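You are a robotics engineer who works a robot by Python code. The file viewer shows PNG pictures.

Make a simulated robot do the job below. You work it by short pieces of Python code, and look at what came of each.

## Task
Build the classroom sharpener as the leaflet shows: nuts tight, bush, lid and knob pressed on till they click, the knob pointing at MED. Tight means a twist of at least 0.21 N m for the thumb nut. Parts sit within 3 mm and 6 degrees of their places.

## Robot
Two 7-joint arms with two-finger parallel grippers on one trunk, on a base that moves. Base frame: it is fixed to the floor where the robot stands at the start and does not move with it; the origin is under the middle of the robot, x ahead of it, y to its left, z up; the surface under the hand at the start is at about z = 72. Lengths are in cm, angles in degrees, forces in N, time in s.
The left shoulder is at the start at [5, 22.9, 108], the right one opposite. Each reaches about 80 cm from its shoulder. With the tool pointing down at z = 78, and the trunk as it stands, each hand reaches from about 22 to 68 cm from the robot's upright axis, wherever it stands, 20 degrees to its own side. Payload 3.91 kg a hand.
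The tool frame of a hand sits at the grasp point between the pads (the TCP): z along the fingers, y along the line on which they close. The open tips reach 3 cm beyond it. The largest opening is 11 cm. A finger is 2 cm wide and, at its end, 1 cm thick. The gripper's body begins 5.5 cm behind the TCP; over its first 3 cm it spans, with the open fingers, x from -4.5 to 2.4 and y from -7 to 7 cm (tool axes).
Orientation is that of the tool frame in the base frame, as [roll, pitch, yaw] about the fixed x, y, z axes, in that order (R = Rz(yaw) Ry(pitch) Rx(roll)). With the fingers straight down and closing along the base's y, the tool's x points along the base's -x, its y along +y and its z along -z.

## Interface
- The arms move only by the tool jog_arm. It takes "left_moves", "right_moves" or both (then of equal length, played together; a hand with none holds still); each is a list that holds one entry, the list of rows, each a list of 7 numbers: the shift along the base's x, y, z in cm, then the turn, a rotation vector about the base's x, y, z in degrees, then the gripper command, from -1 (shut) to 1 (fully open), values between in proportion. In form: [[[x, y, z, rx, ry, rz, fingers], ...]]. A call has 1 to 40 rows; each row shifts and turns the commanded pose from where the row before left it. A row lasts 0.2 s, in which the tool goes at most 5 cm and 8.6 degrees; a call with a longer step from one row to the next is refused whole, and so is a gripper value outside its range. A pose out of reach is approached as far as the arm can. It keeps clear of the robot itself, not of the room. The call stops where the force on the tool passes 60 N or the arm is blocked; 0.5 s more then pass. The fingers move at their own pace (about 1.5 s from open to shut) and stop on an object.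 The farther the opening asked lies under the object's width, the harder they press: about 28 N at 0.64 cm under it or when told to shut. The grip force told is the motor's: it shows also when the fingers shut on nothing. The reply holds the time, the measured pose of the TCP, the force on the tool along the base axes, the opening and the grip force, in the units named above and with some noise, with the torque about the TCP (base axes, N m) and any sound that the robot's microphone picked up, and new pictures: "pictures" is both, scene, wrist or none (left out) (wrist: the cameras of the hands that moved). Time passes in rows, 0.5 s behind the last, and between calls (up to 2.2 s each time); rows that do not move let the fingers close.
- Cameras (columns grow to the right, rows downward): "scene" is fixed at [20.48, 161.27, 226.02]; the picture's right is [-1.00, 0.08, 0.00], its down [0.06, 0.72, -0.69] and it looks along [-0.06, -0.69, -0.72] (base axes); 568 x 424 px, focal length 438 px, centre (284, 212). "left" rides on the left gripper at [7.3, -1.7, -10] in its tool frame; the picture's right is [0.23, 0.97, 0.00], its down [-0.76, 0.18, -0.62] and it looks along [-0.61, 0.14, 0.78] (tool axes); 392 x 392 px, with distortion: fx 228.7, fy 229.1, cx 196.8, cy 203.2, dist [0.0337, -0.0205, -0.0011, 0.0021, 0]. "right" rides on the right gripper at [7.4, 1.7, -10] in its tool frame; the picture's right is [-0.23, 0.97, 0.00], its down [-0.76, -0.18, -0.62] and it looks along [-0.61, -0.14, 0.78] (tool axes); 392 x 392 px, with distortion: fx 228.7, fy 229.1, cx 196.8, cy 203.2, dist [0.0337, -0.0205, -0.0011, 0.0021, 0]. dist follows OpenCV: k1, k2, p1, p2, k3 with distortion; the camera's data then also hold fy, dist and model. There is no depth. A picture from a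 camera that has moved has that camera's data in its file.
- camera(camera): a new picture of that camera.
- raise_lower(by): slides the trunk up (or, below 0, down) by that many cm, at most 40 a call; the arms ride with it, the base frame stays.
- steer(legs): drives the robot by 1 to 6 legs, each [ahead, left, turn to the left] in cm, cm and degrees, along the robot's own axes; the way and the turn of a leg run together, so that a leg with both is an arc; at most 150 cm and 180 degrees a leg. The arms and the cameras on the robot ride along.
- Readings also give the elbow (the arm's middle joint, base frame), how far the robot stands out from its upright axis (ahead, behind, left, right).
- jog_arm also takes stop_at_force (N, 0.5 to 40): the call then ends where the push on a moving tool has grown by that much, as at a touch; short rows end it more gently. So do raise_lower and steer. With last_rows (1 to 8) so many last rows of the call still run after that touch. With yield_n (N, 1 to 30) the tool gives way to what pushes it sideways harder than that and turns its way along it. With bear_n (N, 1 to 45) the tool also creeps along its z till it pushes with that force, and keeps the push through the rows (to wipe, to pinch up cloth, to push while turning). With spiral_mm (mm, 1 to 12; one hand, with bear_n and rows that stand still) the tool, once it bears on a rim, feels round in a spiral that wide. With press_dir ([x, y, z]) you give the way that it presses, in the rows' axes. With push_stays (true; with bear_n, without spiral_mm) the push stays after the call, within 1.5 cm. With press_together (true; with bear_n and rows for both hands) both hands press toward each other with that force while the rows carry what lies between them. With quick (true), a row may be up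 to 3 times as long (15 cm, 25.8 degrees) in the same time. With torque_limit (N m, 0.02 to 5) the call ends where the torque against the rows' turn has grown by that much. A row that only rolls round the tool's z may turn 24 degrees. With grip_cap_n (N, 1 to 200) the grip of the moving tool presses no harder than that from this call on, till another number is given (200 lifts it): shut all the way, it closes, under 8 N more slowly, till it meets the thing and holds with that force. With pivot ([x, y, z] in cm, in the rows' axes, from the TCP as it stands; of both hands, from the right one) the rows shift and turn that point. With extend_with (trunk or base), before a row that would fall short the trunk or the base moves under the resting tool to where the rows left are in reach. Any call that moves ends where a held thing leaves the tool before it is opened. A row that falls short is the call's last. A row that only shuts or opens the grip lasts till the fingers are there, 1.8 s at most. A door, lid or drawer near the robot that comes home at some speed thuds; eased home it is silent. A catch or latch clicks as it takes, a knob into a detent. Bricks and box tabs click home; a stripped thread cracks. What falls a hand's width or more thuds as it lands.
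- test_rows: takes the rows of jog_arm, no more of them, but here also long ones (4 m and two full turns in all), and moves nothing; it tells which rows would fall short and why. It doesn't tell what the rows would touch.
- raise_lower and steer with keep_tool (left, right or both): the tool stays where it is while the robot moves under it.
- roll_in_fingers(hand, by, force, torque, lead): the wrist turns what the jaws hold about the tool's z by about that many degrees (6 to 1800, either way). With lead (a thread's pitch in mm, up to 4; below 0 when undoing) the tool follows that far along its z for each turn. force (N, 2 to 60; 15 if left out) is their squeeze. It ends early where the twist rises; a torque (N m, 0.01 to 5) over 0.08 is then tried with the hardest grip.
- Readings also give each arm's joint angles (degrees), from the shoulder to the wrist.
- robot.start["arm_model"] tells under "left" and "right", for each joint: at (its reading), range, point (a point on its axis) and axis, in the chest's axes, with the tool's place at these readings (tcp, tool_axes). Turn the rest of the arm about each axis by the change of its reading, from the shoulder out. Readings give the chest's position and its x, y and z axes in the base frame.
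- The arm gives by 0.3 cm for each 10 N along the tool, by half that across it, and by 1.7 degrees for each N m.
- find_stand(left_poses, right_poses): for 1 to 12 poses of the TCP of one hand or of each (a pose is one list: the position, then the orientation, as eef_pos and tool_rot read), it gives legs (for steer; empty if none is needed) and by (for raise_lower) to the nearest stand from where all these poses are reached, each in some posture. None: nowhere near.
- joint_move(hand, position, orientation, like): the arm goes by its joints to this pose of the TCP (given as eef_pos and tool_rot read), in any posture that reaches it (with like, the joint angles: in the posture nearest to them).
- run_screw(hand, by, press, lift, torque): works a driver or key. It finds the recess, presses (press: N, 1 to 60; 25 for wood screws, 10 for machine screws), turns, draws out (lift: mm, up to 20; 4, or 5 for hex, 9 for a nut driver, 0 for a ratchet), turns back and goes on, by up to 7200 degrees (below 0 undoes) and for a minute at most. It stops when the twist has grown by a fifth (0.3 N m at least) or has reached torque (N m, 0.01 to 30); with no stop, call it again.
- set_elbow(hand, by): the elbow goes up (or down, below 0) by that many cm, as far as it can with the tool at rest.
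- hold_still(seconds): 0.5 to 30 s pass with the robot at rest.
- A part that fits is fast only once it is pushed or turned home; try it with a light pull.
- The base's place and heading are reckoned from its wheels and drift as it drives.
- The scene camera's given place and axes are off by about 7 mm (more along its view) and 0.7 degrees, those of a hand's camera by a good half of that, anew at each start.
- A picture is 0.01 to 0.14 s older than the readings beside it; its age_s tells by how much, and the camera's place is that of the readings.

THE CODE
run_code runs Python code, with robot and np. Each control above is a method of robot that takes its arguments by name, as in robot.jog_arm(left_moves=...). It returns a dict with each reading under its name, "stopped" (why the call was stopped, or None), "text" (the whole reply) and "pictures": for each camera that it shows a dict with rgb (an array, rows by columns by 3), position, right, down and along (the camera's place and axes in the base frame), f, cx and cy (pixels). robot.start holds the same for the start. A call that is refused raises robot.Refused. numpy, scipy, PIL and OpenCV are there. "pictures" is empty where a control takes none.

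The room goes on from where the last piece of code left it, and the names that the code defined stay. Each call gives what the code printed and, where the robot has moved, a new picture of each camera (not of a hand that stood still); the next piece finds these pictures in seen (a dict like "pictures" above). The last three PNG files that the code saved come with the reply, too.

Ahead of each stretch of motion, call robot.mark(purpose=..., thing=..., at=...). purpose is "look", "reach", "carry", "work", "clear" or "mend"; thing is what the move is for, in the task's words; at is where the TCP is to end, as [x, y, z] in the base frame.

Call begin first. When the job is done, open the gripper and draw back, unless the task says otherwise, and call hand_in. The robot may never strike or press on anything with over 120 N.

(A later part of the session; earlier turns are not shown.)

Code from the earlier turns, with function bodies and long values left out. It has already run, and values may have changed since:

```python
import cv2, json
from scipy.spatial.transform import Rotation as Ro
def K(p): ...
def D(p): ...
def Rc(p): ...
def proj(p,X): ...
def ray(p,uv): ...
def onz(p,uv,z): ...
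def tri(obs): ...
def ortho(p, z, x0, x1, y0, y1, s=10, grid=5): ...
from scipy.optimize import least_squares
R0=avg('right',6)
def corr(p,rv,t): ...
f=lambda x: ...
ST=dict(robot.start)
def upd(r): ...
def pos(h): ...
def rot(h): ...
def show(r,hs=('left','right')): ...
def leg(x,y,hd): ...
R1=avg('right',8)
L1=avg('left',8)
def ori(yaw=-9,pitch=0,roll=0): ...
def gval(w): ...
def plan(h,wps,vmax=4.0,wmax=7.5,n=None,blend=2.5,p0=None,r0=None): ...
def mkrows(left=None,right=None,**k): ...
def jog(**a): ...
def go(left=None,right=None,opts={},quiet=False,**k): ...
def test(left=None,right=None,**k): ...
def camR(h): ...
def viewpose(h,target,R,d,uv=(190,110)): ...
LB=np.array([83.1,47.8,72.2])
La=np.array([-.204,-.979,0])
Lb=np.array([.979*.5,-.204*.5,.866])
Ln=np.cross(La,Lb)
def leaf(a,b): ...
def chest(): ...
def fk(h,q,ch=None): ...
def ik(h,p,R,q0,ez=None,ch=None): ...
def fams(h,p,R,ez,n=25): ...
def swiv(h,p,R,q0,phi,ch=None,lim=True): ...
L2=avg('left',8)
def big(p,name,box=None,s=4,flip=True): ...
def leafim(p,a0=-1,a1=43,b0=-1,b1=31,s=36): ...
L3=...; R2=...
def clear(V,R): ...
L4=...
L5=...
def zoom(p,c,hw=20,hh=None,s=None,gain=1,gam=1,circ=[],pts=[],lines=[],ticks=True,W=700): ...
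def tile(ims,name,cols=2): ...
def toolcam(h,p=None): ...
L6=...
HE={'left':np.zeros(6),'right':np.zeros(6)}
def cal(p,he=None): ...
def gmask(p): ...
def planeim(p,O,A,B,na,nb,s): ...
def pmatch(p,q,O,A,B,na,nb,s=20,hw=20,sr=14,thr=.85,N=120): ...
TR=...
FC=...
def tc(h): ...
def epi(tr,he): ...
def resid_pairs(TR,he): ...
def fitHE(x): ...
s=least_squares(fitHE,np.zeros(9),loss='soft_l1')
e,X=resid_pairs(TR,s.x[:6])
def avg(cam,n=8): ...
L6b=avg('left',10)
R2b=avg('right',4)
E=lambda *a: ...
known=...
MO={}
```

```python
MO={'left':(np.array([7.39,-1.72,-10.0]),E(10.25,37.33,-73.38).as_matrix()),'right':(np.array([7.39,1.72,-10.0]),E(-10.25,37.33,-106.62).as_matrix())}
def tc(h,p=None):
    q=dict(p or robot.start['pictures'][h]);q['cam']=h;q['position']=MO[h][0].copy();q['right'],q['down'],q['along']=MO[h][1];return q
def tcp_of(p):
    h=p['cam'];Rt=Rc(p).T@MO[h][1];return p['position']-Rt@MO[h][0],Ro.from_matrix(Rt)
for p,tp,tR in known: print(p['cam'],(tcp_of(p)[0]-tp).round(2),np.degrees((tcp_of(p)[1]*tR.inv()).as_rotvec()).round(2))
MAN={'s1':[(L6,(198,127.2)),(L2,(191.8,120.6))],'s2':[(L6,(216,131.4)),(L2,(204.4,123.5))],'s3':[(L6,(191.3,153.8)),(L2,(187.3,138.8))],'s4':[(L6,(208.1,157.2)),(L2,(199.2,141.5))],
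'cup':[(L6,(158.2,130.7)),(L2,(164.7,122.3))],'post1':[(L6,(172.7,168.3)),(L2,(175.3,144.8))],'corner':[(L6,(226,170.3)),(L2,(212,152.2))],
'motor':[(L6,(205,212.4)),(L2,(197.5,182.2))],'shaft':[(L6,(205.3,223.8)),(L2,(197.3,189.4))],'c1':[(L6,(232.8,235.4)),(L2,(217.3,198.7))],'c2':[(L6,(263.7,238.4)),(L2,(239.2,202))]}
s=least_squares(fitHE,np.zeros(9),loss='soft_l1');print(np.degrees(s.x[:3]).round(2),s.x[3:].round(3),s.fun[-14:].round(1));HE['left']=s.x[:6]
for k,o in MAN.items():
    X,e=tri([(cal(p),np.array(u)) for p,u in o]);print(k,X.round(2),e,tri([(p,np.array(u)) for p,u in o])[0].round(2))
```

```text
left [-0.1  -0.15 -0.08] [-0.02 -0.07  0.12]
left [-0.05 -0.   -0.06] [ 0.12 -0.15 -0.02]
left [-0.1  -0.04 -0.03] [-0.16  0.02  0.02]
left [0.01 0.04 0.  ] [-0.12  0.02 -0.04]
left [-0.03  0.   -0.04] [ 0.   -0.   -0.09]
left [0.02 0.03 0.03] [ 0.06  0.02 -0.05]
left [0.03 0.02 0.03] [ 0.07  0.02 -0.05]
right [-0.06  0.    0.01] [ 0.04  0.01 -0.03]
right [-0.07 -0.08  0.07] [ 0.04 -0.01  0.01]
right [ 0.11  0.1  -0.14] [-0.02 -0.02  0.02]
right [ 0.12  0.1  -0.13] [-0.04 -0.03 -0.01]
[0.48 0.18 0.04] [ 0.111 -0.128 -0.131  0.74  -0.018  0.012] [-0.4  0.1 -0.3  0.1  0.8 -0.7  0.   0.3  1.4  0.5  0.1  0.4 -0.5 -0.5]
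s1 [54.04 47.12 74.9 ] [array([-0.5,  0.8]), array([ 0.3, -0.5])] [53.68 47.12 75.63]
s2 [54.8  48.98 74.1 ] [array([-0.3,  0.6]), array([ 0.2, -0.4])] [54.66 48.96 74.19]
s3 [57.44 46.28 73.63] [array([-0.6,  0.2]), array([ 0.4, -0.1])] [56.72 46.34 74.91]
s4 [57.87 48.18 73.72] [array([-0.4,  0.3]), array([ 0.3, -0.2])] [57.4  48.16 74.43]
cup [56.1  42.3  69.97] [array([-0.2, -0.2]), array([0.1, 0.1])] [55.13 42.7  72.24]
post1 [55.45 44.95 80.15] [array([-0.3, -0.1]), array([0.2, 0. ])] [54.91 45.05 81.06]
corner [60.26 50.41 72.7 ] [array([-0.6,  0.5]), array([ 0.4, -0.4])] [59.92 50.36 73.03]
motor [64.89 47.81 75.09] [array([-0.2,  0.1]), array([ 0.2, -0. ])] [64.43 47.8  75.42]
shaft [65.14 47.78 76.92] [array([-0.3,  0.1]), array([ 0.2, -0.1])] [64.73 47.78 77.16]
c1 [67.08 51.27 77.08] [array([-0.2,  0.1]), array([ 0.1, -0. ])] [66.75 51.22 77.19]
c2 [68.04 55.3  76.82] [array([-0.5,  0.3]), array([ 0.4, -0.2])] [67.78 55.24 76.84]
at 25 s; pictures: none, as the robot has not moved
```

```python
CMD={}
def gok(purpose,thing,left=None,right=None,opts={},snap=8,**k):
    a=mkrows(left,right,**k);t=robot.test_rows(**a)
    if 'short' in t['text']: print('NOT MOVED',t['text']);raise RuntimeError(t['text'])
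    robot.mark(purpose=purpose,thing=thing,at=[float(x) for x in (left or right)[-1][0]])
    r=jog(**a,**opts);hs=[h for h in('left','right') if h+'_moves' in a];show(r,hs)
    out=[]
    for h in hs:
        p=avg(h,snap);out.append(p);tp,tR=tcp_of(p)
        print(' cam-tcp',h,tp.round(2),'tilt',np.degrees(tR.apply([0,0,1])[:2]).round(2),'yaw',yawof(tR).round(2),'| aim',np.round((left if h=='left' else right)[-1][0],2))
    return out[0] if len(out)==1 else out
def yawof(R):
    v=R.apply([-1,0,0]);return np.degrees(np.arctan2(v[1],v[0]))
L7=gok('reach','first cell',left=[([66.9,51.2,84],ori(74),gval(7))])
big(L7,'a.png',(0,0,392,260))
```

```text
t=27.8 stopped=None
 left: p=[67.11, 51.4, 84.03] rot=[-179.8, 0.2, -105.7] F=[-0.2, 0.7, -0.6] T=[-0.02, 0.03, 0.01] w=7.02 g=0.1 q=[89.1, 47.3, -97.4, 101.0, -92.3, 82.1, -42.7]
 left joints allow a turn about the tool's z of: [130.0, -210.0]
 cam-tcp left [66.98 51.29 84.1 ] tilt [0.17 0.03] yaw 74.34 | aim [66.9 51.2 84. ]
at 28 s; pictures: scene, left, a.png
```

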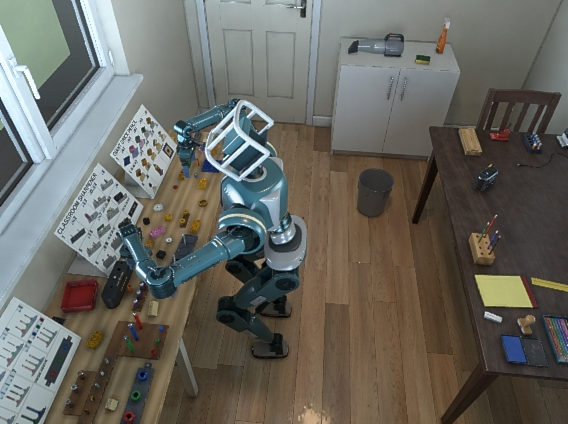

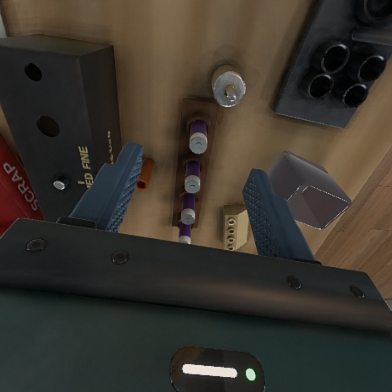

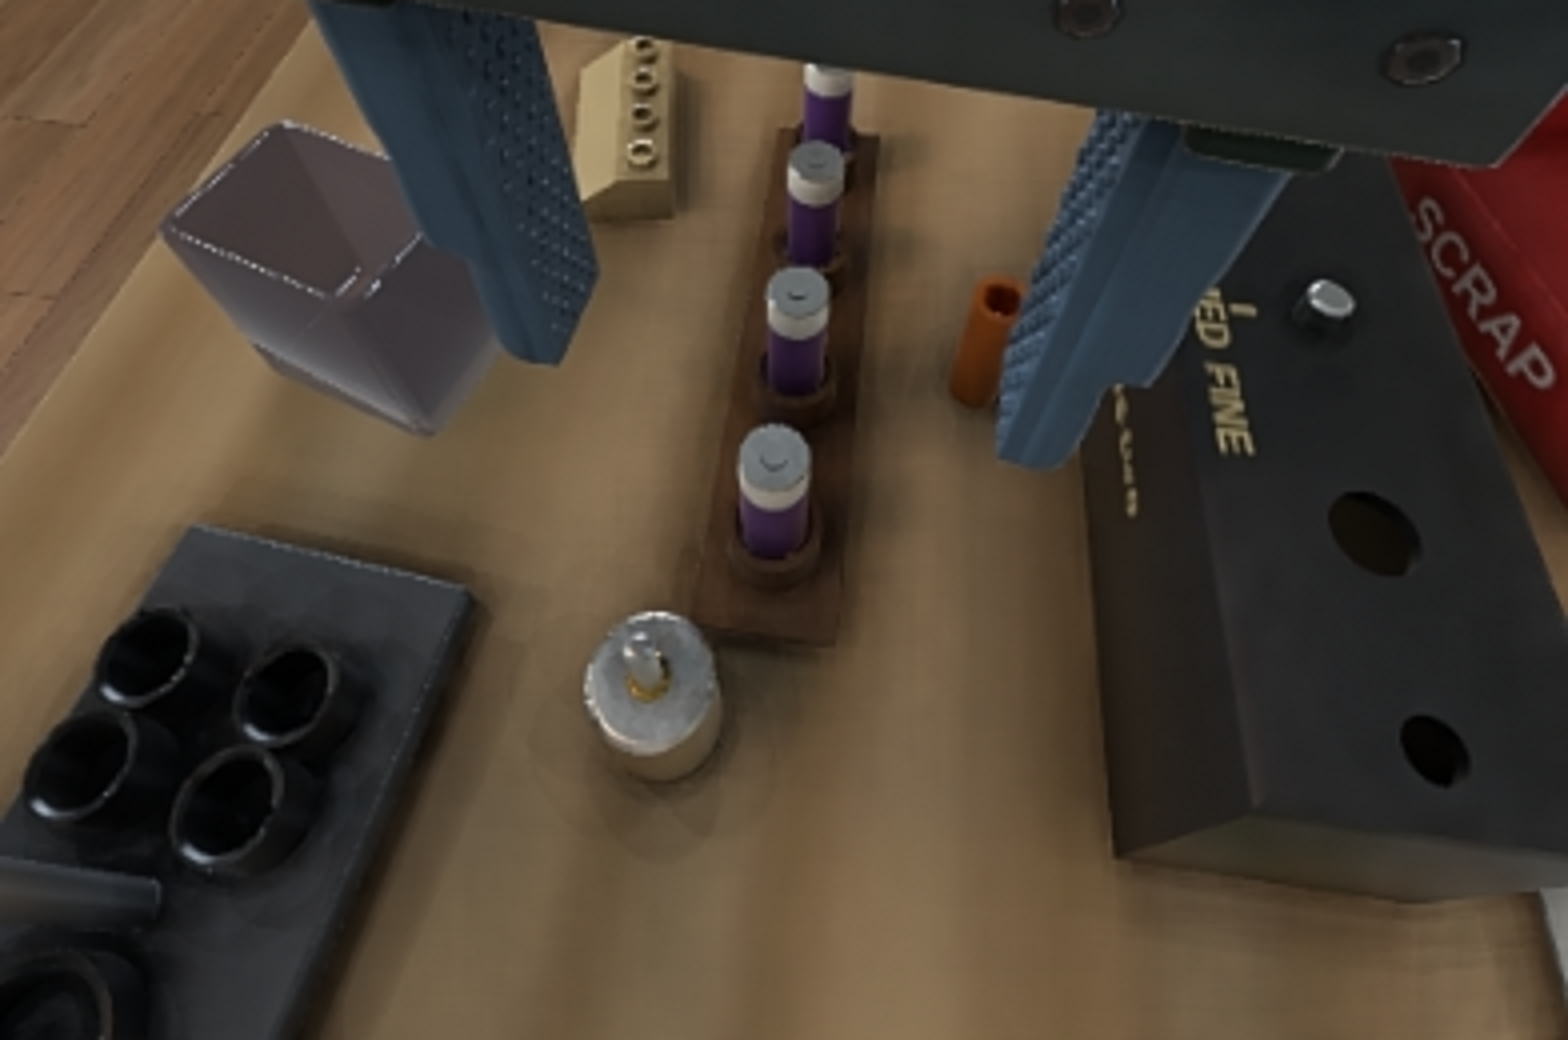

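```python
tile([zoom(L7,(345,75),45,gain=2.5,gam=.8),zoom(L7,(212,112),45,gain=1.2),zoom(L7,(190,205),40,gain=1.2),zoom(L7,(300,125),40,gain=1.5)],'a.png')
tile([zoom(L6,(127,188),22,gain=2.5,gam=.8),zoom(L2,(142,164),18,gain=2.5,gam=.8),zoom(L6,(344,188),32),zoom(L7,(235,227),28)],'b.png')
```

```text
at 28 s; pictures: a.png, b.png
```

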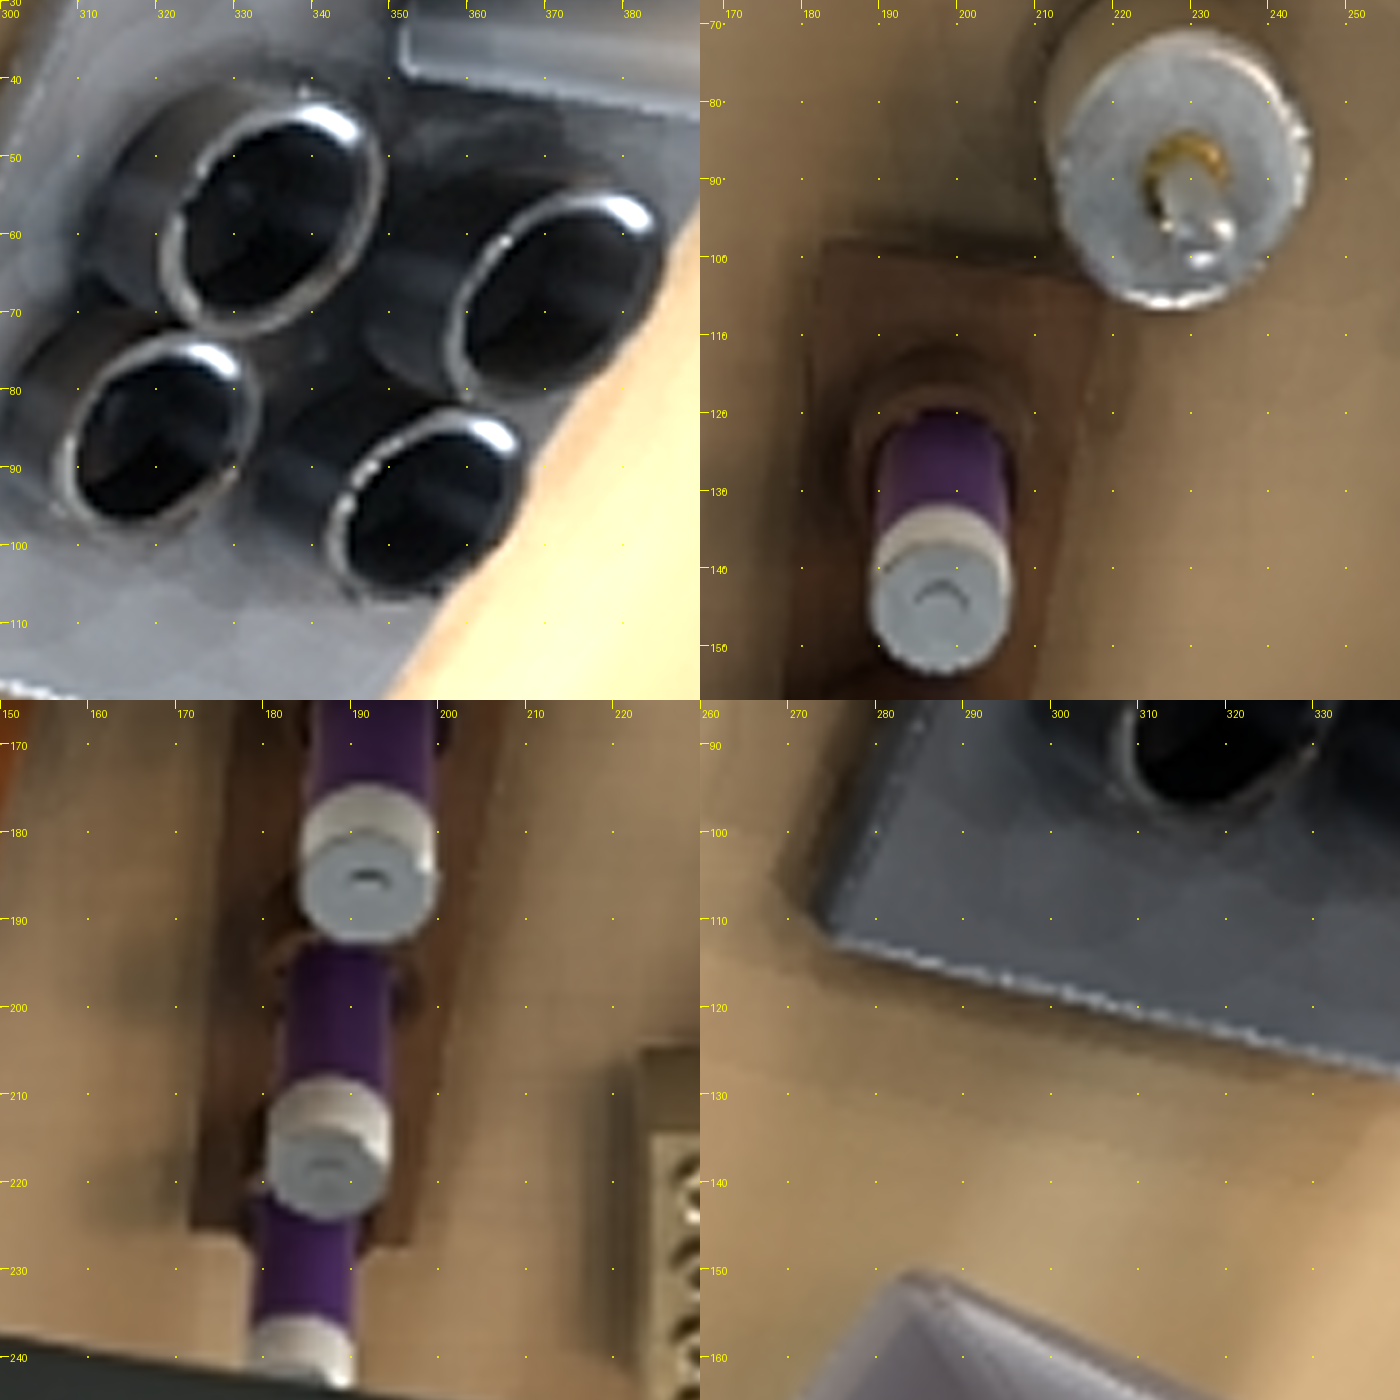

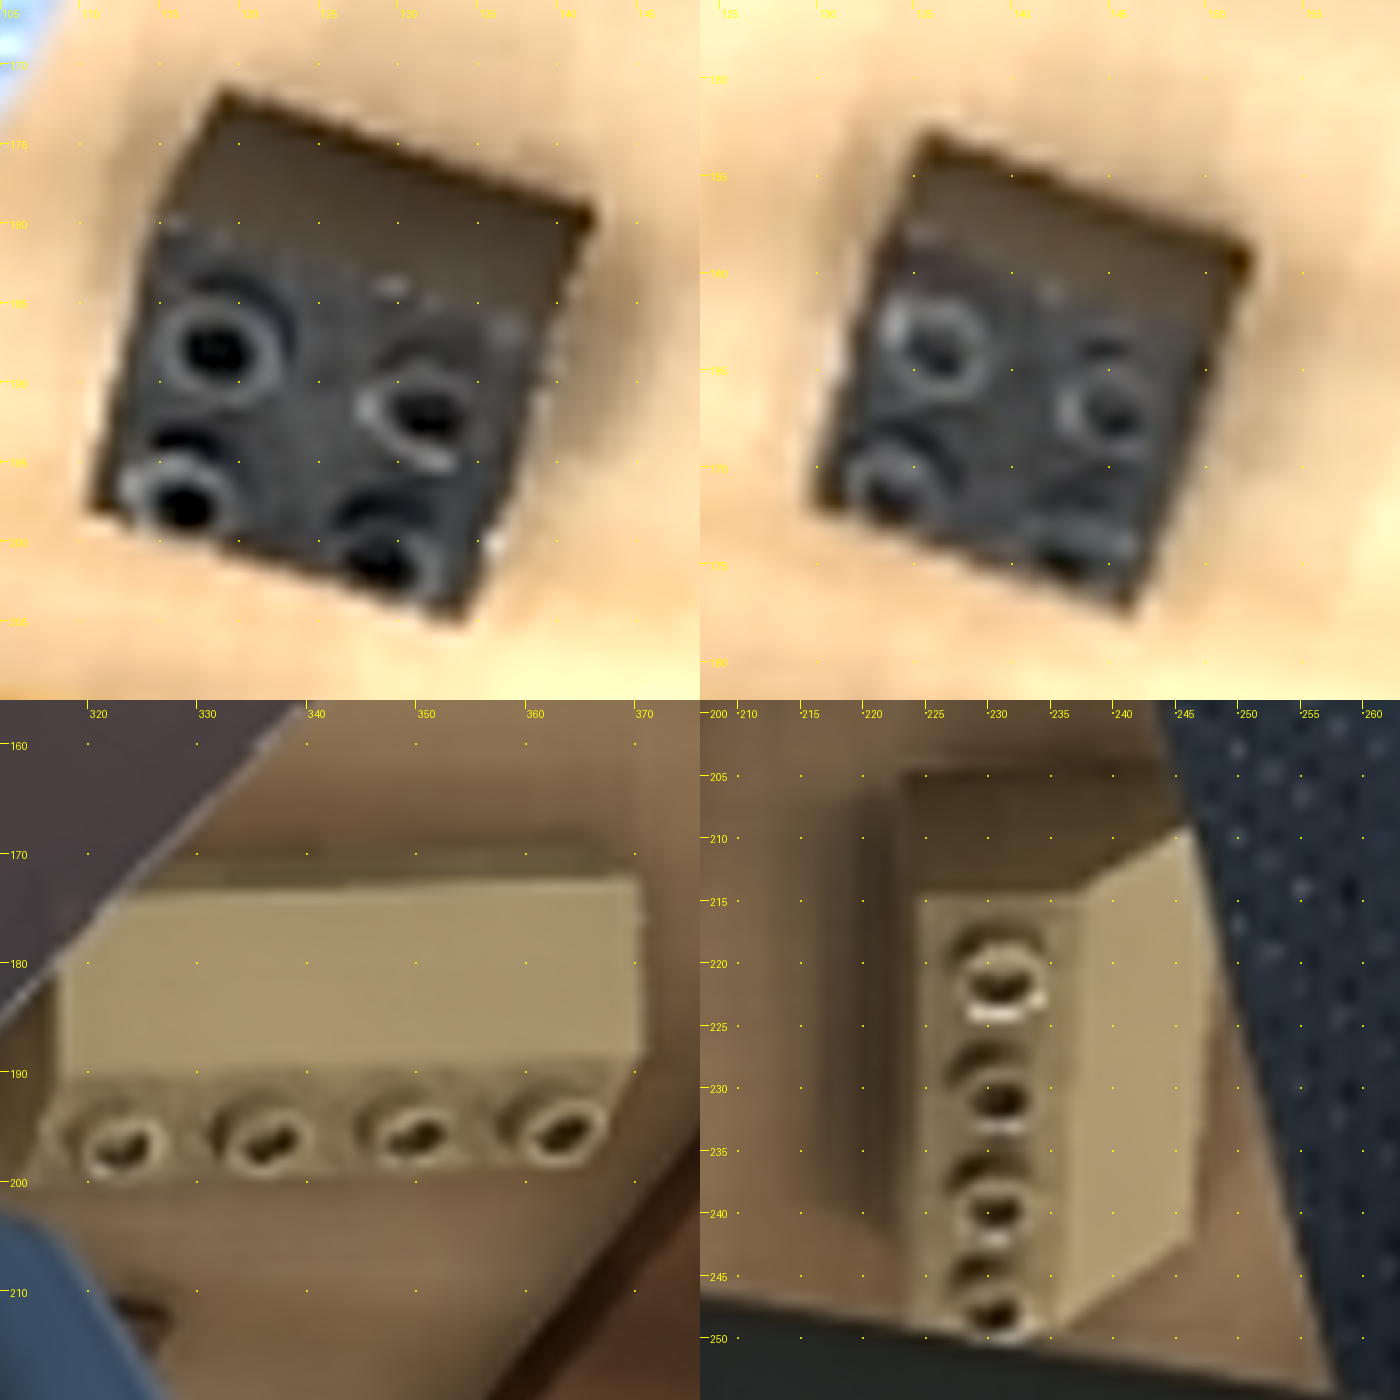

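```python
for k,uv in dict(s1=(371,68),s3=(335,58.3),s2=(354.8,94.7),s4=(320.3,85.8),corner=(274.8,112.3),motor=(229,88.8),shaft=(231.3,98.2),c1=(197.9,144.9),c2=(192,186.3)).items(): MAN[k].append((L7,uv))
MAN['b1']=[(L6,(323,196.3)),(L7,(231,221.5))];MAN['b2']=[(L6,(336.2,196)),(L7,(230.8,231))];MAN['b3']=[(L6,(350,195.6)),(L7,(230.6,239.7))];MAN['b4']=[(L6,(363.7,195.2)),(L7,(230.4,247.9))]
MAN['k1']=[(L6,(118.6,188)),(L2,(136.2,163.7))];MAN['k2']=[(L6,(131.7,191.8)),(L2,(145.1,167))];MAN['k3']=[(L6,(142.6,178.8)),(L2,(152.6,158.6))]
def BA(h,sp=.03,sr=.05,verbose=True):
    obs=[(k,p,np.array(u,float)) for k,o in MAN.items() for p,u in o if p['cam']==h]
    ks=[k for k in MAN if sum(1 for o in obs if o[0]==k)>1];obs=[o for o in obs if o[0] in ks]
    vs=[];[vs.append(p) for _,p,_ in obs if not any(p is v for v in vs)]
    X0=np.array([tri([(cal(p),u) for kk,p,u in obs if kk==k])[0] for k in ks])
    def f(x):
        he=x[:6];X=x[9:9+3*len(ks)].reshape(-1,3);dv=x[9+3*len(ks):].reshape(-1,6);out=[]
        for i,v in enumerate(vs):
            o=[(ks.index(k),u) for k,p,u in obs if p is v];q=cal(v,he+dv[i])
            out.append(((proj(q,X[[a for a,_ in o]])-np.array([u for _,u in o]))/.3).ravel())
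        if h=='left':
            e,Y=resid_pairs(TR,he);out+=[e/.8,((Y-LB)@Ln-x[6]-x[7]*((Y-LB)@La)-x[8]*((Y-LB)@Lb))/.15]
        else: out.append(x[6:9])
        q=cal(tc(h),he);out.append(np.concatenate([(proj(q,P)-uv)/.8 for P,uv in FC[h]]))
        return np.concatenate(out+[(dv/([np.radians(sr)]*3+[sp]*3)).ravel(),he[:3]/.006,he[3:]/.25])
    s=least_squares(f,np.r_[HE[h],0,0,0,X0.ravel(),np.zeros(6*len(vs))],loss='soft_l1')
    sd=np.sqrt(np.diag(np.linalg.inv(s.jac.T@s.jac)))
    print('HE',np.degrees(s.x[:3]).round(2),s.x[3:6].round(3),'sd',np.degrees(sd[:3]).round(2),sd[3:6].round(3),'cost',s.cost.round(1))
    HE[h]=s.x[:6];X=s.x[9:9+3*len(ks)].reshape(-1,3)
    print('dv',np.round(s.x[9+3*len(ks):].reshape(-1,6)*([57.3]*3+[1]*3),2))
    q=cal(tc(h));print('fingers',[(proj(q,P)-uv).round(1) for P,uv in FC[h]])
    if verbose:
        for k,x in zip(ks,X): print(k,x.round(2),[(proj(cal(p),x)-u).round(1).tolist() for kk,p,u in obs if kk==k])
    return dict(zip(ks,X))
PT=BA('left')
```

```text
HE [ 0.32  0.03 -0.  ] [ 0.061 -0.085 -0.124] sd [0.16 0.13 0.07] [0.052 0.052 0.066] cost 15.2
dv [[ 0.04  0.    0.01 -0.02  0.03 -0.01]
 [-0.03 -0.02 -0.    0.01 -0.02 -0.  ]
 [ 0.    0.01 -0.01 -0.   -0.    0.01]]
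fingers [array([-0.2,  0. ]), array([-0.2,  0.1]), array([ 0.7, -0.6]), array([0.1, 0.2])]
s1 [54.07 47.14 74.67] [[-0.4, 0.5], [0.2, -0.4], [-0.2, 0.2]]
s2 [54.54 48.95 74.66] [[-0.3, 0.4], [-0.3, -0.4], [-0.2, 0.4]]
s3 [56.9  46.39 74.7 ] [[-0.2, 0.4], [0.4, -0.2], [-0.2, 0.1]]
s4 [57.37 48.17 74.63] [[-0.4, 0.4], [-0.1, -0.3], [-0.2, 0.3]]
cup [54.94 42.86 73.02] [[-0.3, 0.2], [0.4, 0.1]]
post1 [54.84 45.11 81.26] [[-0.3, 0.5], [0.2, -0.3]]
corner [60.   50.45 73.08] [[-0.1, 0.6], [0.5, -0.4], [-0.1, -0.1]]
motor [64.43 47.81 75.59] [[-0.3, 0.3], [-0.2, -0.2], [-0.1, 0.3]]
shaft [64.48 47.88 77.64] [[0.5, 0.6], [0.5, -0.3], [-0.0, -0.3]]
c1 [66.86 51.29 77.27] [[0.1, 0.3], [-0.0, 0.0], [-0.0, -0.1]]
c2 [67.56 55.21 77.25] [[-0.1, 0.5], [0.1, -0.5], [-0.1, -0.0]]
b1 [63.38 62.55 74.2 ] [[0.0, 0.5], [-0.1, -0.2]]
b2 [63.33 64.11 74.25] [[0.0, 0.5], [-0.1, -0.2]]
b3 [63.29 65.73 74.26] [[-0.1, 0.3], [-0.1, 0.0]]
b4 [63.24 67.33 74.27] [[-0.2, 0.2], [-0.1, 0.2]]
k1 [61.28 37.47 74.5 ] [[-0.2, 0.4], [0.1, -0.2]]
k2 [62.19 38.77 74.06] [[-0.2, 0.4], [0.1, -0.2]]
k3 [61.87 39.73 71.61] [[-0.1, 0.4], [0.0, -0.3]]
at 28 s; pictures: none, as the robot has not moved
```

```python
q=cal(L7)
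cs=[(PT[k],r,c) for k in('s1','s2','s3','s4') for r,c in((.75,(0,255,0)),(.92,(255,0,0)))]
tile([zoom(q,(345,75),45,gain=2.5,gam=.8,circ=cs),zoom(q,(212,112),45,gain=1.2,circ=[(PT['c1'],.7),(PT['motor'],1.2),(PT['shaft'],.25),([*PT['c1'][:2],73.9],.95)])],'a.png')
for k,uv in(('c3',(187.3,218.8)),): print(onz(q,uv,77.26))
print(onz(cal(L2),(261,205),77.26))
```

```text
[68.24715601 59.11993328 77.26      ]
[68.39338735 59.14659308 77.26      ]
at 28 s; pictures: a.png
```

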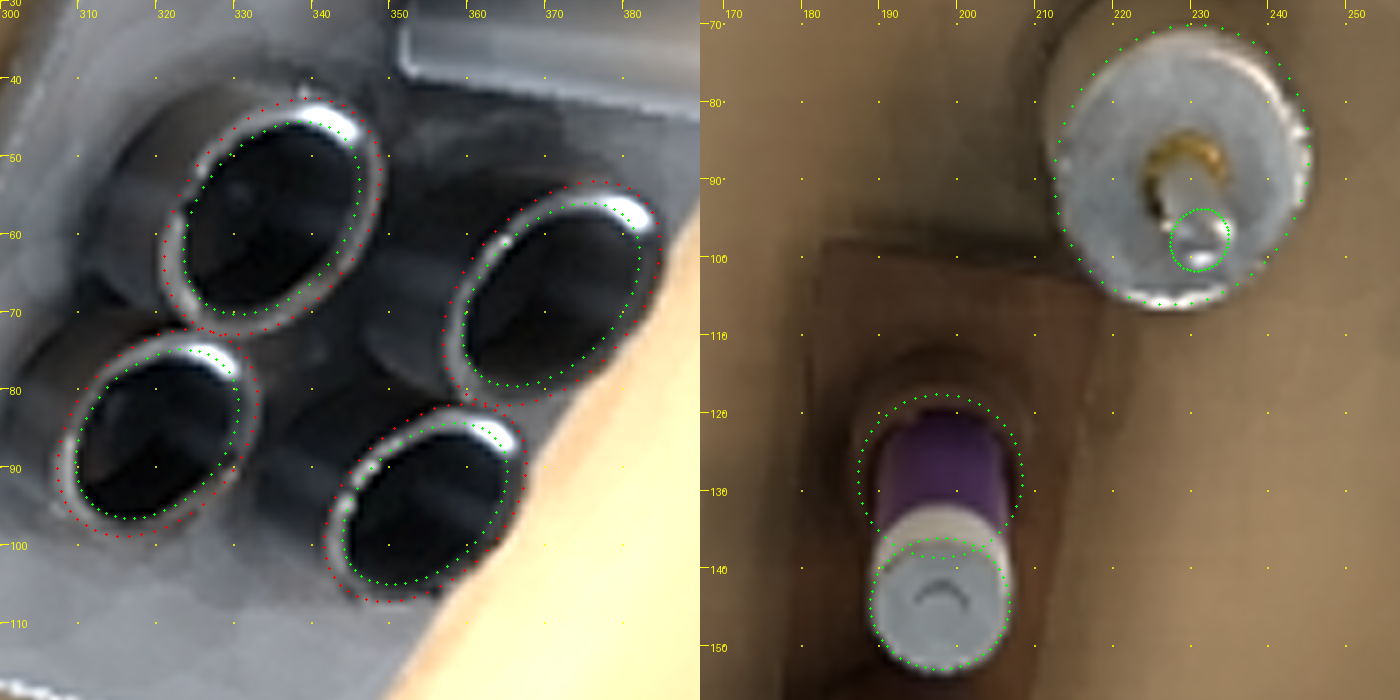

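```python
def campose(h):
    p=dict(robot.camera(camera=h)['pictures'][h]);p['cam']=h;return tcp_of(p)
def pos(h): return campose(h)[0]
def rot(h): return campose(h)[1]
def avg(cam,n=8):
    ps=[robot.camera(camera=cam)['pictures'][cam] for _ in range(n)]
    q=dict(ps[-1]);q['f32']=np.mean([x['rgb'].astype(np.float32) for x in ps],0);q['rgb']=np.clip(q['f32']+.5,0,255).astype(np.uint8)
    q['cam']=cam
    if cam!='scene': q['w']=ST[cam+'_gripper_width'];q['tp'],q['tR']=tcp_of(q)
    return q
def state(h):
    tp,tR=campose(h);print(' cam-tcp',h,tp.round(2),'tilt',np.degrees(tR.apply([0,0,1])[:2]).round(2),'yaw',yawof(tR).round(2))
def grip(h,w,cap=None,n=1):
    a={h+'_moves':[[[0,0,0,0,0,0,gval(w)]]*n]}
    if cap: a['grip_cap_n']=cap
    r=jog(**a);show(r,[h]);return r
def dirv(yaw): return np.array([np.cos(np.radians(yaw)),np.sin(np.radians(yaw)),0])
Z=np.array([0,0,1.])
YB=75.2
g=PT['c1']+.15*dirv(YB)+Z*1.7
L8=gok('reach','first cell',left=[(g+Z*2.2,ori(YB),gval(3.2)),(g,ori(YB),gval(2.6))],vmax=2)
tile([zoom(cal(L8),(195,175),60,circ=[(PT['c1'],.7)])],'a.png')
```

```text
t=29.5 stopped=None
 left: p=[66.93, 51.36, 78.88] rot=[179.7, 0.0, -105.0] F=[0.2, 0.5, 0.2] T=[0.03, 0.0, -0.01] w=2.57 g=0.1 q=[83.6, 46.1, -99.4, 98.4, -96.3, 77.1, -42.4]
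 left joints allow a turn about the tool's z of: [130.0, -210.0]
 cam-tcp left [66.97 51.43 78.94] tilt [-0.38  0.24] yaw 74.96 | aim [66.9  51.43 78.97]
at 29 s; pictures: scene, left, a.png
```

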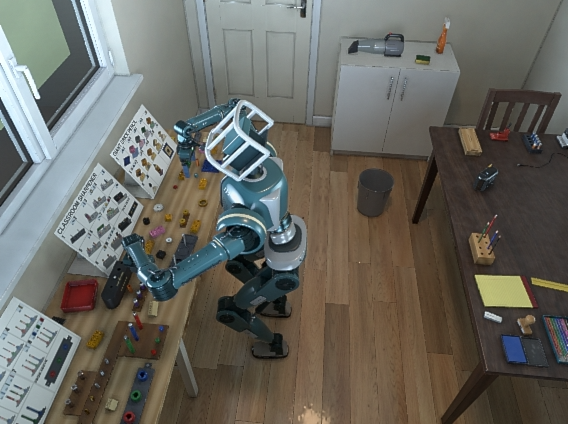

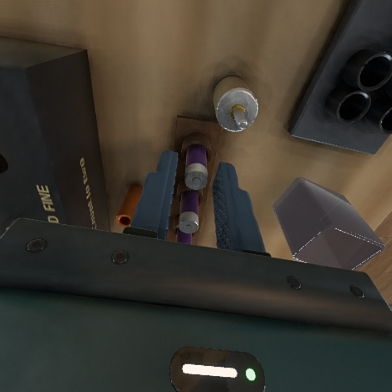

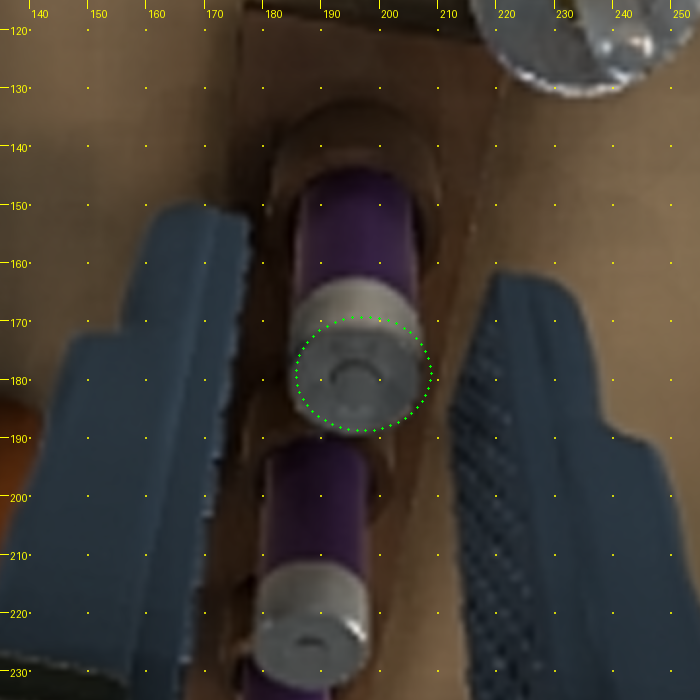

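```python
robot.mark(purpose='reach',thing='first cell',at=g.tolist())
grip('left',0,cap=20);G1=avg('left',6);state('left')
def intool(p,X): return p['tR'].inv().apply(np.array(X)-p['tp'])
print(intool(G1,PT['c1']))
off=.15*dirv(YB)
hv=np.array([*PT['s2'][:2],74.65+.45+6.7])+off
p0=pos('left')
L9=gok('carry','first cell',left=[(p0+Z*3.8,ori(YB)),(hv+Z*.9+(p0-hv)*[.15,.15,0],ori(YB)),(hv,ori(YB))],vmax=3,blend=1.2)
def held(p,c,L,r):
    # circles of a held upright cylinder: c top centre in tool frame
    return [(p['tp']+p['tR'].apply(np.array(c)+[0,0,d]),r,(255,0,0)) for d in(0,L)]
cs=[(PT[k],.76) for k in('s1','s2','s3','s4')]
tile([zoom(cal(G1),(195,165),45,circ=held(G1,[.15,0,1.7],5,.7)),zoom(cal(L9),(185,150),45,gain=2,gam=.8,circ=cs+held(L9,[.15,0,1.7],5,.7))],'a.png')
```

```text
t=30.3 stopped=None
 left: p=[66.93, 51.36, 78.87] rot=[179.7, 0.0, -105.1] F=[0.1, 0.0, 0.2] T=[0.01, -0.04, 0.01] w=1.29 g=18.9 q=[83.6, 46.1, -99.4, 98.4, -96.3, 77.1, -42.4]
 left_mean force: [0.02, 0.01, -0.1]
 right_mean force: [0.23, -0.22, 0.15]
 left joints allow a turn about the tool's z of: [130.0, -210.0]
 cam-tcp left [66.96 51.43 78.92] tilt [-0.38  0.25] yaw 74.94
[0.16576011 0.045318   1.64893796]
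t=32.4 stopped=None
 left: p=[54.64, 49.24, 81.81] rot=[-179.7, 0.1, -104.5] F=[-0.3, 0.2, 0.7] T=[-0.02, -0.04, -0.04] w=1.29 g=18.5 q=[86.0, 51.1, -100.1, 126.9, -100.3, 81.0, -18.5]
 left joints allow a turn about the tool's z of: [150.0, -190.0]
 cam-tcp left [54.49 49.16 81.87] tilt [0.17 0.11] yaw 75.41 | aim [54.57 49.09 81.8 ]
at 32 s; pictures: scene, left, a.png
```

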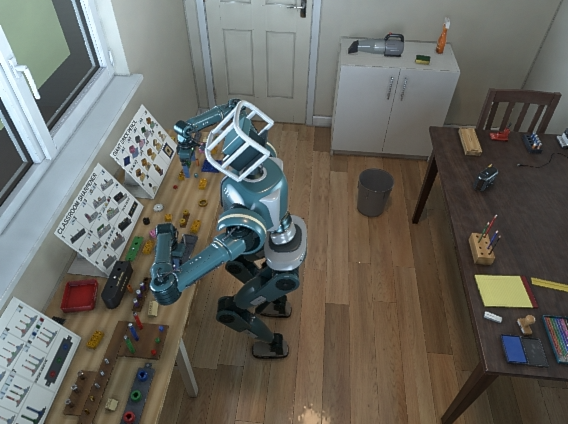

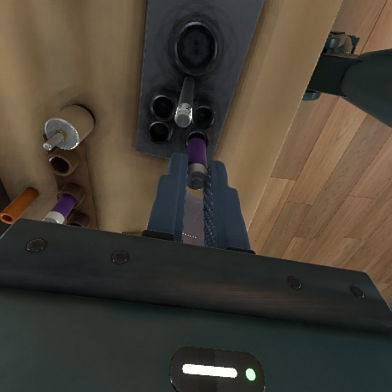

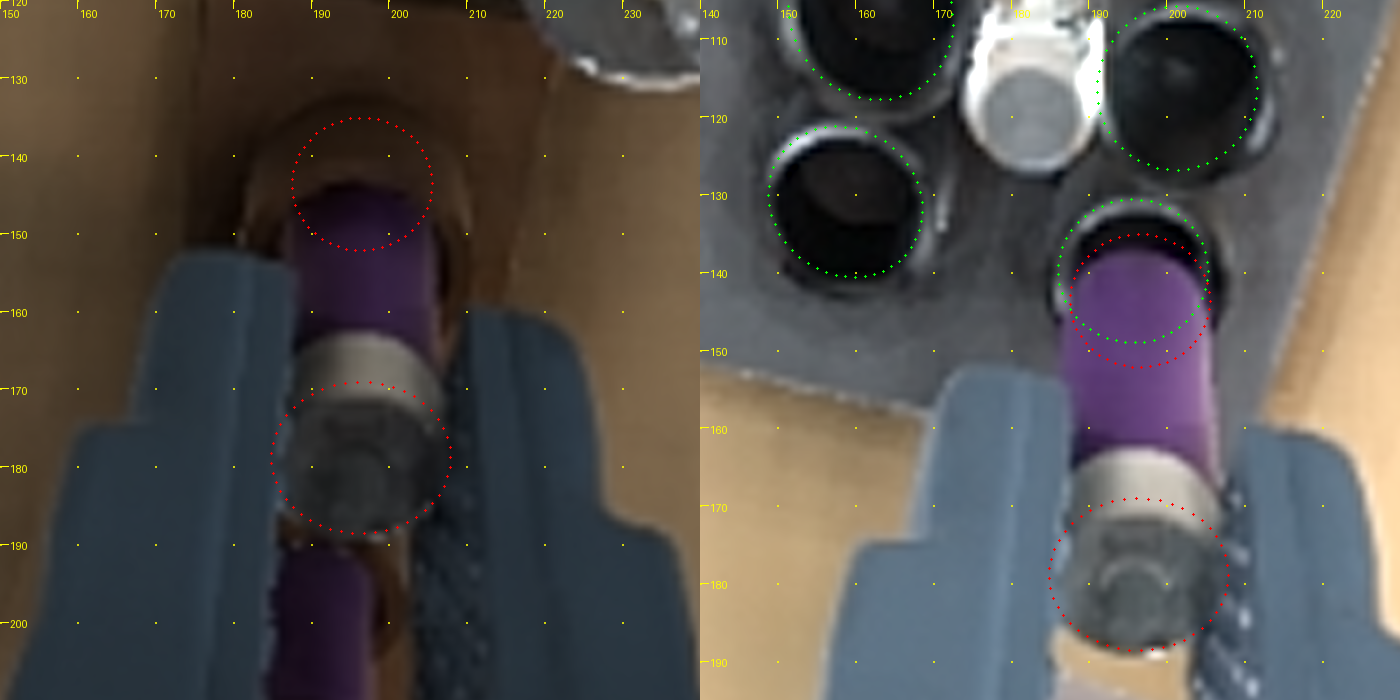

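```python
from scipy.ndimage import map_coordinates
from scipy.optimize import minimize
def chan(p,ch):
    a=p['f32'] if 'f32' in p else p['rgb'].astype(np.float32)
    if ch is None: return np.log(a.mean(2)+12)
    if callable(ch): return ch(a)
    return a@np.array(ch,np.float32)
def samp(I,uv): return map_coordinates(I,[uv[...,1],uv[...,0]],order=3,mode='nearest',prefilter=False)
from scipy.ndimage import spline_filter
def fitc(p,C,r,pol=1,arc=(0,360),ch=None,freer=False,sr=.2,d=.04,cap=None):
    """fit x,y (and r) of a level circle; pol=+1: brighter outside; 0: either. arc in degrees in p's frame"""
    I=spline_filter(chan(p,ch));arcs=arc if isinstance(arc,list) else [arc]
    t=np.radians(np.concatenate([np.arange(a,b,5.) for a,b in arcs]));e=np.c_[np.cos(t),np.sin(t),0*t];C=np.array(C,float)
    def sc(x):
        c=C+[x[0],x[1],0];rr=r+(x[2] if freer else 0)
        g=samp(I,proj(p,c+(rr+d)*e))-samp(I,proj(p,c+(rr-d)*e));g=g*pol if pol else np.abs(g)
        return -np.mean(np.sign(g)*np.abs(g)**.7)
    G=[(a,b,0) for a in np.arange(-sr,sr+1e-6,.04) for b in np.arange(-sr,sr+1e-6,.04)]
    x0=np.array(min(G,key=sc));n=3 if freer else 2
    s=minimize(sc,x0[:n],method='Nelder-Mead',options=dict(xatol=1e-3,fatol=1e-6,initial_simplex=np.r_[[x0[:n]],x0[:n]+np.eye(n)*.03]))
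    c=C+[s.x[0],s.x[1],0]
    return (c,r+s.x[2]) if freer else c
for k in('s1','s2','s3','s4'):
    o=[]
    for p in(L2,L6,L7,L8,L9):
        q=cal(p);uv=proj(q,PT[k])
        if uv[0]>372 or (p is L9 and k=='s2'): continue
        arc=(0,360)
        if p is L9 and k=='s1': arc=(40,300)
        if p is L9 and k=='s3': arc=(200,460)
        c,r=fitc(q,PT[k],.76,1,arc,freer=True);o.append((p,proj(q,c)));print(k,(c-PT[k]).round(3),round(r,3),proj(q,c).round(1))
    MAN[k]=o
tile([zoom(cal(L9),(185,100),25,gain=1.2),zoom(cal(L8),(236,110),30,gain=1.1),zoom(cal(L9),(60,140),30,gain=1.1),zoom(cal(L9),(196,48),35,gain=3,gam=.8)],'a.png')
```

```text
s1 [0.023 0.011 0.   ] 0.691 [192.1 120.3]
s1 [-0.053  0.087  0.   ] 0.753 [198.5 127.1]
s1 [-0.001  0.02   0.   ] 0.731 [370.7  68.5]
s1 [-0.027  0.128  0.   ] 0.791 [201.7 118.4]
s2 [0.052 0.07  0.   ] 0.728 [204.6 123.5]
s2 [-0.02   0.023  0.   ] 0.708 [215.9 131.6]
s2 [0.002 0.039 0.   ] 0.721 [354.3  95.6]
s3 [ 0.049 -0.019  0.   ] 0.683 [187.6 138.9]
s3 [-0.018  0.032  0.   ] 0.736 [191.4 154. ]
s3 [ 0.057 -0.021  0.   ] 0.729 [334.1  58.1]
s3 [-0.052  0.022  0.   ] 0.729 [162.7 107.4]
s4 [0.123 0.097 0.   ] 0.761 [199.7 141.9]
s4 [0.019 0.043 0.   ] 0.715 [208.1 157.7]
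s4 [0.044 0.026 0.   ] 0.726 [319.4  86.5]
s4 [0.153 0.085 0.   ] 0.735 [352.1 106.8]
s4 [-0.009  0.074  0.   ] 0.732 [159.  132.2]
at 32 s; pictures: a.png
```

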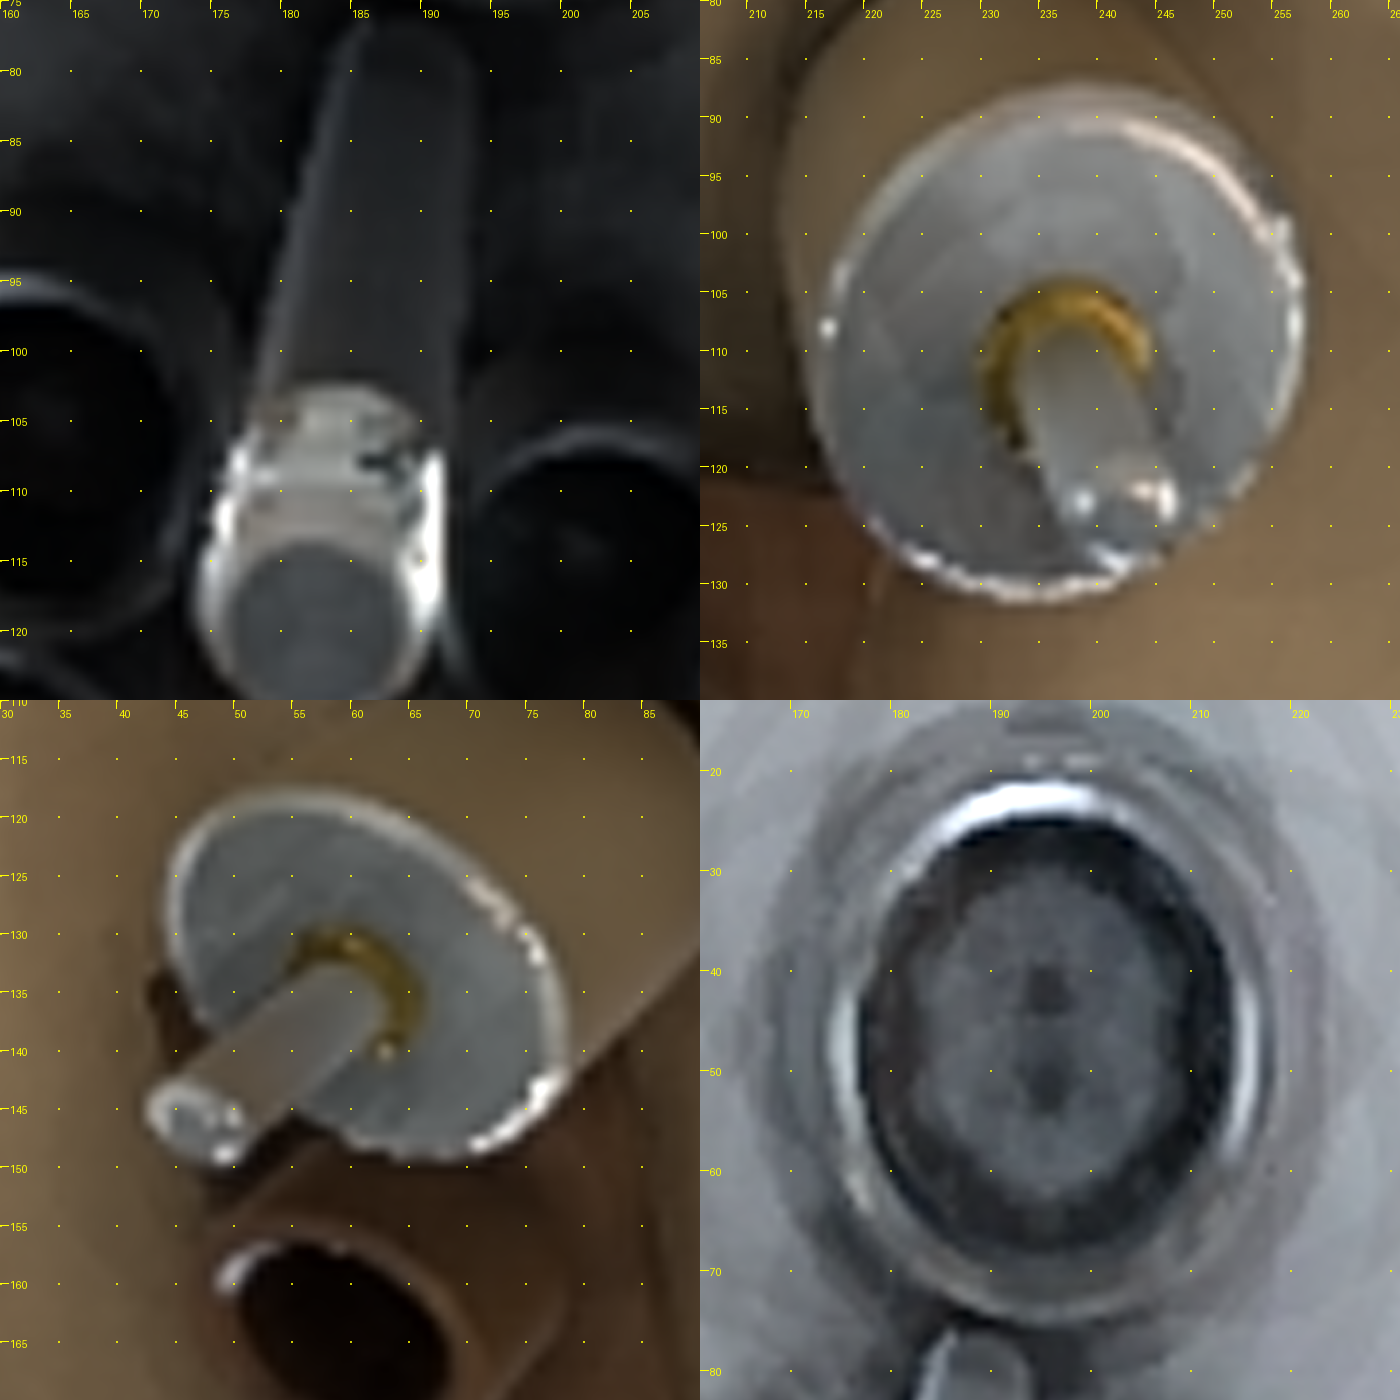

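```python
MAN['post1'].append((L9,(182.7,119.8)));MAN['motor']+=[(L8,(236.2,110.3)),(L9,(61.3,133.8))];MAN['shaft']+=[(L8,(242.3,124.7)),(L9,(46.6,146.2))];MAN['cup'].append((L9,(195.7,46.7)));MAN['c1'].append((L8,(196,179.3)))
MAN['s1']=MAN['s1'][:3]+[(L9,(201.3,117.6))]
FC['left']+=[([1,-1.285,3],(177.8,152)),([1,1.285,3],(220.3,161.3)),([-1,1.285,3],(212,186))]
PT=BA('left',sp=.04,sr=.08)
q=cal(tc('left',L9))
purp=lambda a:(a[...,2]+a[...,0]-2*a[...,1])
print('bottom',fitc(q,[.1,0,6.65],.7,-1,(-80,80),ch=purp),fitc(q,[.1,0,6.65],.7,-1,(-100,100),ch=purp,freer=True))
tile([zoom(q,(195,160),35,gain=2,gam=.8,circ=[([.1,0,6.65],.7),([.1,0,1.65],.7)])],'a.png')
```

```text
HE [0.31 0.23 0.08] [ 0.131 -0.08  -0.17 ] sd [0.15 0.13 0.07] [0.046 0.045 0.061] cost 32.6
dv [[-0.04 -0.07  0.01  0.03 -0.01 -0.  ]
 [ 0.03 -0.01 -0.    0.01  0.03 -0.03]
 [-0.    0.05 -0.03 -0.01 -0.01  0.04]
 [-0.    0.05  0.06 -0.02 -0.02  0.  ]
 [-0.02 -0.04 -0.    0.03 -0.02 -0.03]]
fingers [array([-0.1,  0.2]), array([-0. ,  0.1]), array([ 0.3, -0.5]), array([-0.2,  0.3]), array([1.4, 0.5]), array([-1.4, -0.3]), array([-1.4,  0.2])]
s1 [54.08 47.19 74.61] [[0.7, -0.1], [-0.2, 0.5], [-0.8, 0.5], [-0.1, -0.4]]
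s2 [54.56 49.   74.61] [[0.3, -0.2], [0.4, 0.4], [-0.6, 0.2]]
s3 [56.93 46.39 74.6 ] [[0.6, -0.3], [-0.0, 0.1], [-0.5, 0.5], [-1.0, -0.4]]
s4 [57.43 48.22 74.6 ] [[0.1, -0.4], [0.2, 0.3], [-0.5, 0.5], [1.1, -0.6], [-0.8, -0.3]]
cup [54.43 42.92 74.22] [[-1.6, -0.0], [0.1, -0.2], [-1.0, -0.0]]
post1 [55.   45.11 81.01] [[0.2, 0.6], [0.8, 0.1], [-0.6, -0.7]]
corner [60.02 50.46 73.03] [[0.2, 0.5], [1.0, -0.3], [-0.3, -0.0]]
motor [64.47 47.83 75.55] [[-0.0, 0.3], [0.3, -0.1], [-0.7, 0.8], [1.1, -0.6], [-0.6, -0.4]]
shaft [64.47 47.86 77.67] [[0.4, 0.7], [0.7, -0.2], [0.0, -0.3], [0.7, -0.8], [-0.6, 0.2]]
c1 [66.88 51.29 77.23] [[0.2, 0.2], [0.3, 0.0], [-0.3, -0.1], [0.7, -0.2]]
c2 [67.58 55.22 77.22] [[0.1, 0.5], [0.5, -0.4], [-0.3, -0.0]]
b1 [63.41 62.6  74.13] [[0.4, 0.5], [-0.3, -0.3]]
b2 [63.36 64.16 74.18] [[0.4, 0.5], [-0.3, -0.3]]
b3 [63.32 65.79 74.18] [[0.3, 0.4], [-0.3, -0.1]]
b4 [63.28 67.4  74.19] [[0.2, 0.3], [-0.3, 0.0]]
k1 [61.32 37.42 74.44] [[0.0, 0.4], [0.4, -0.2]]
k2 [62.24 38.72 73.99] [[0.0, 0.3], [0.5, -0.2]]
k3 [61.94 39.67 71.5 ] [[0.1, 0.3], [0.4, -0.2]]
bottom [ 2.57171208e-02 -6.54395275e-03  6.65000000e+00] (array([ 6.74032140e-03, -1.42898119e-03,  6.65000000e+00]), np.float64(0.7147463228547036))
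at 32 s; pictures: a.png
```

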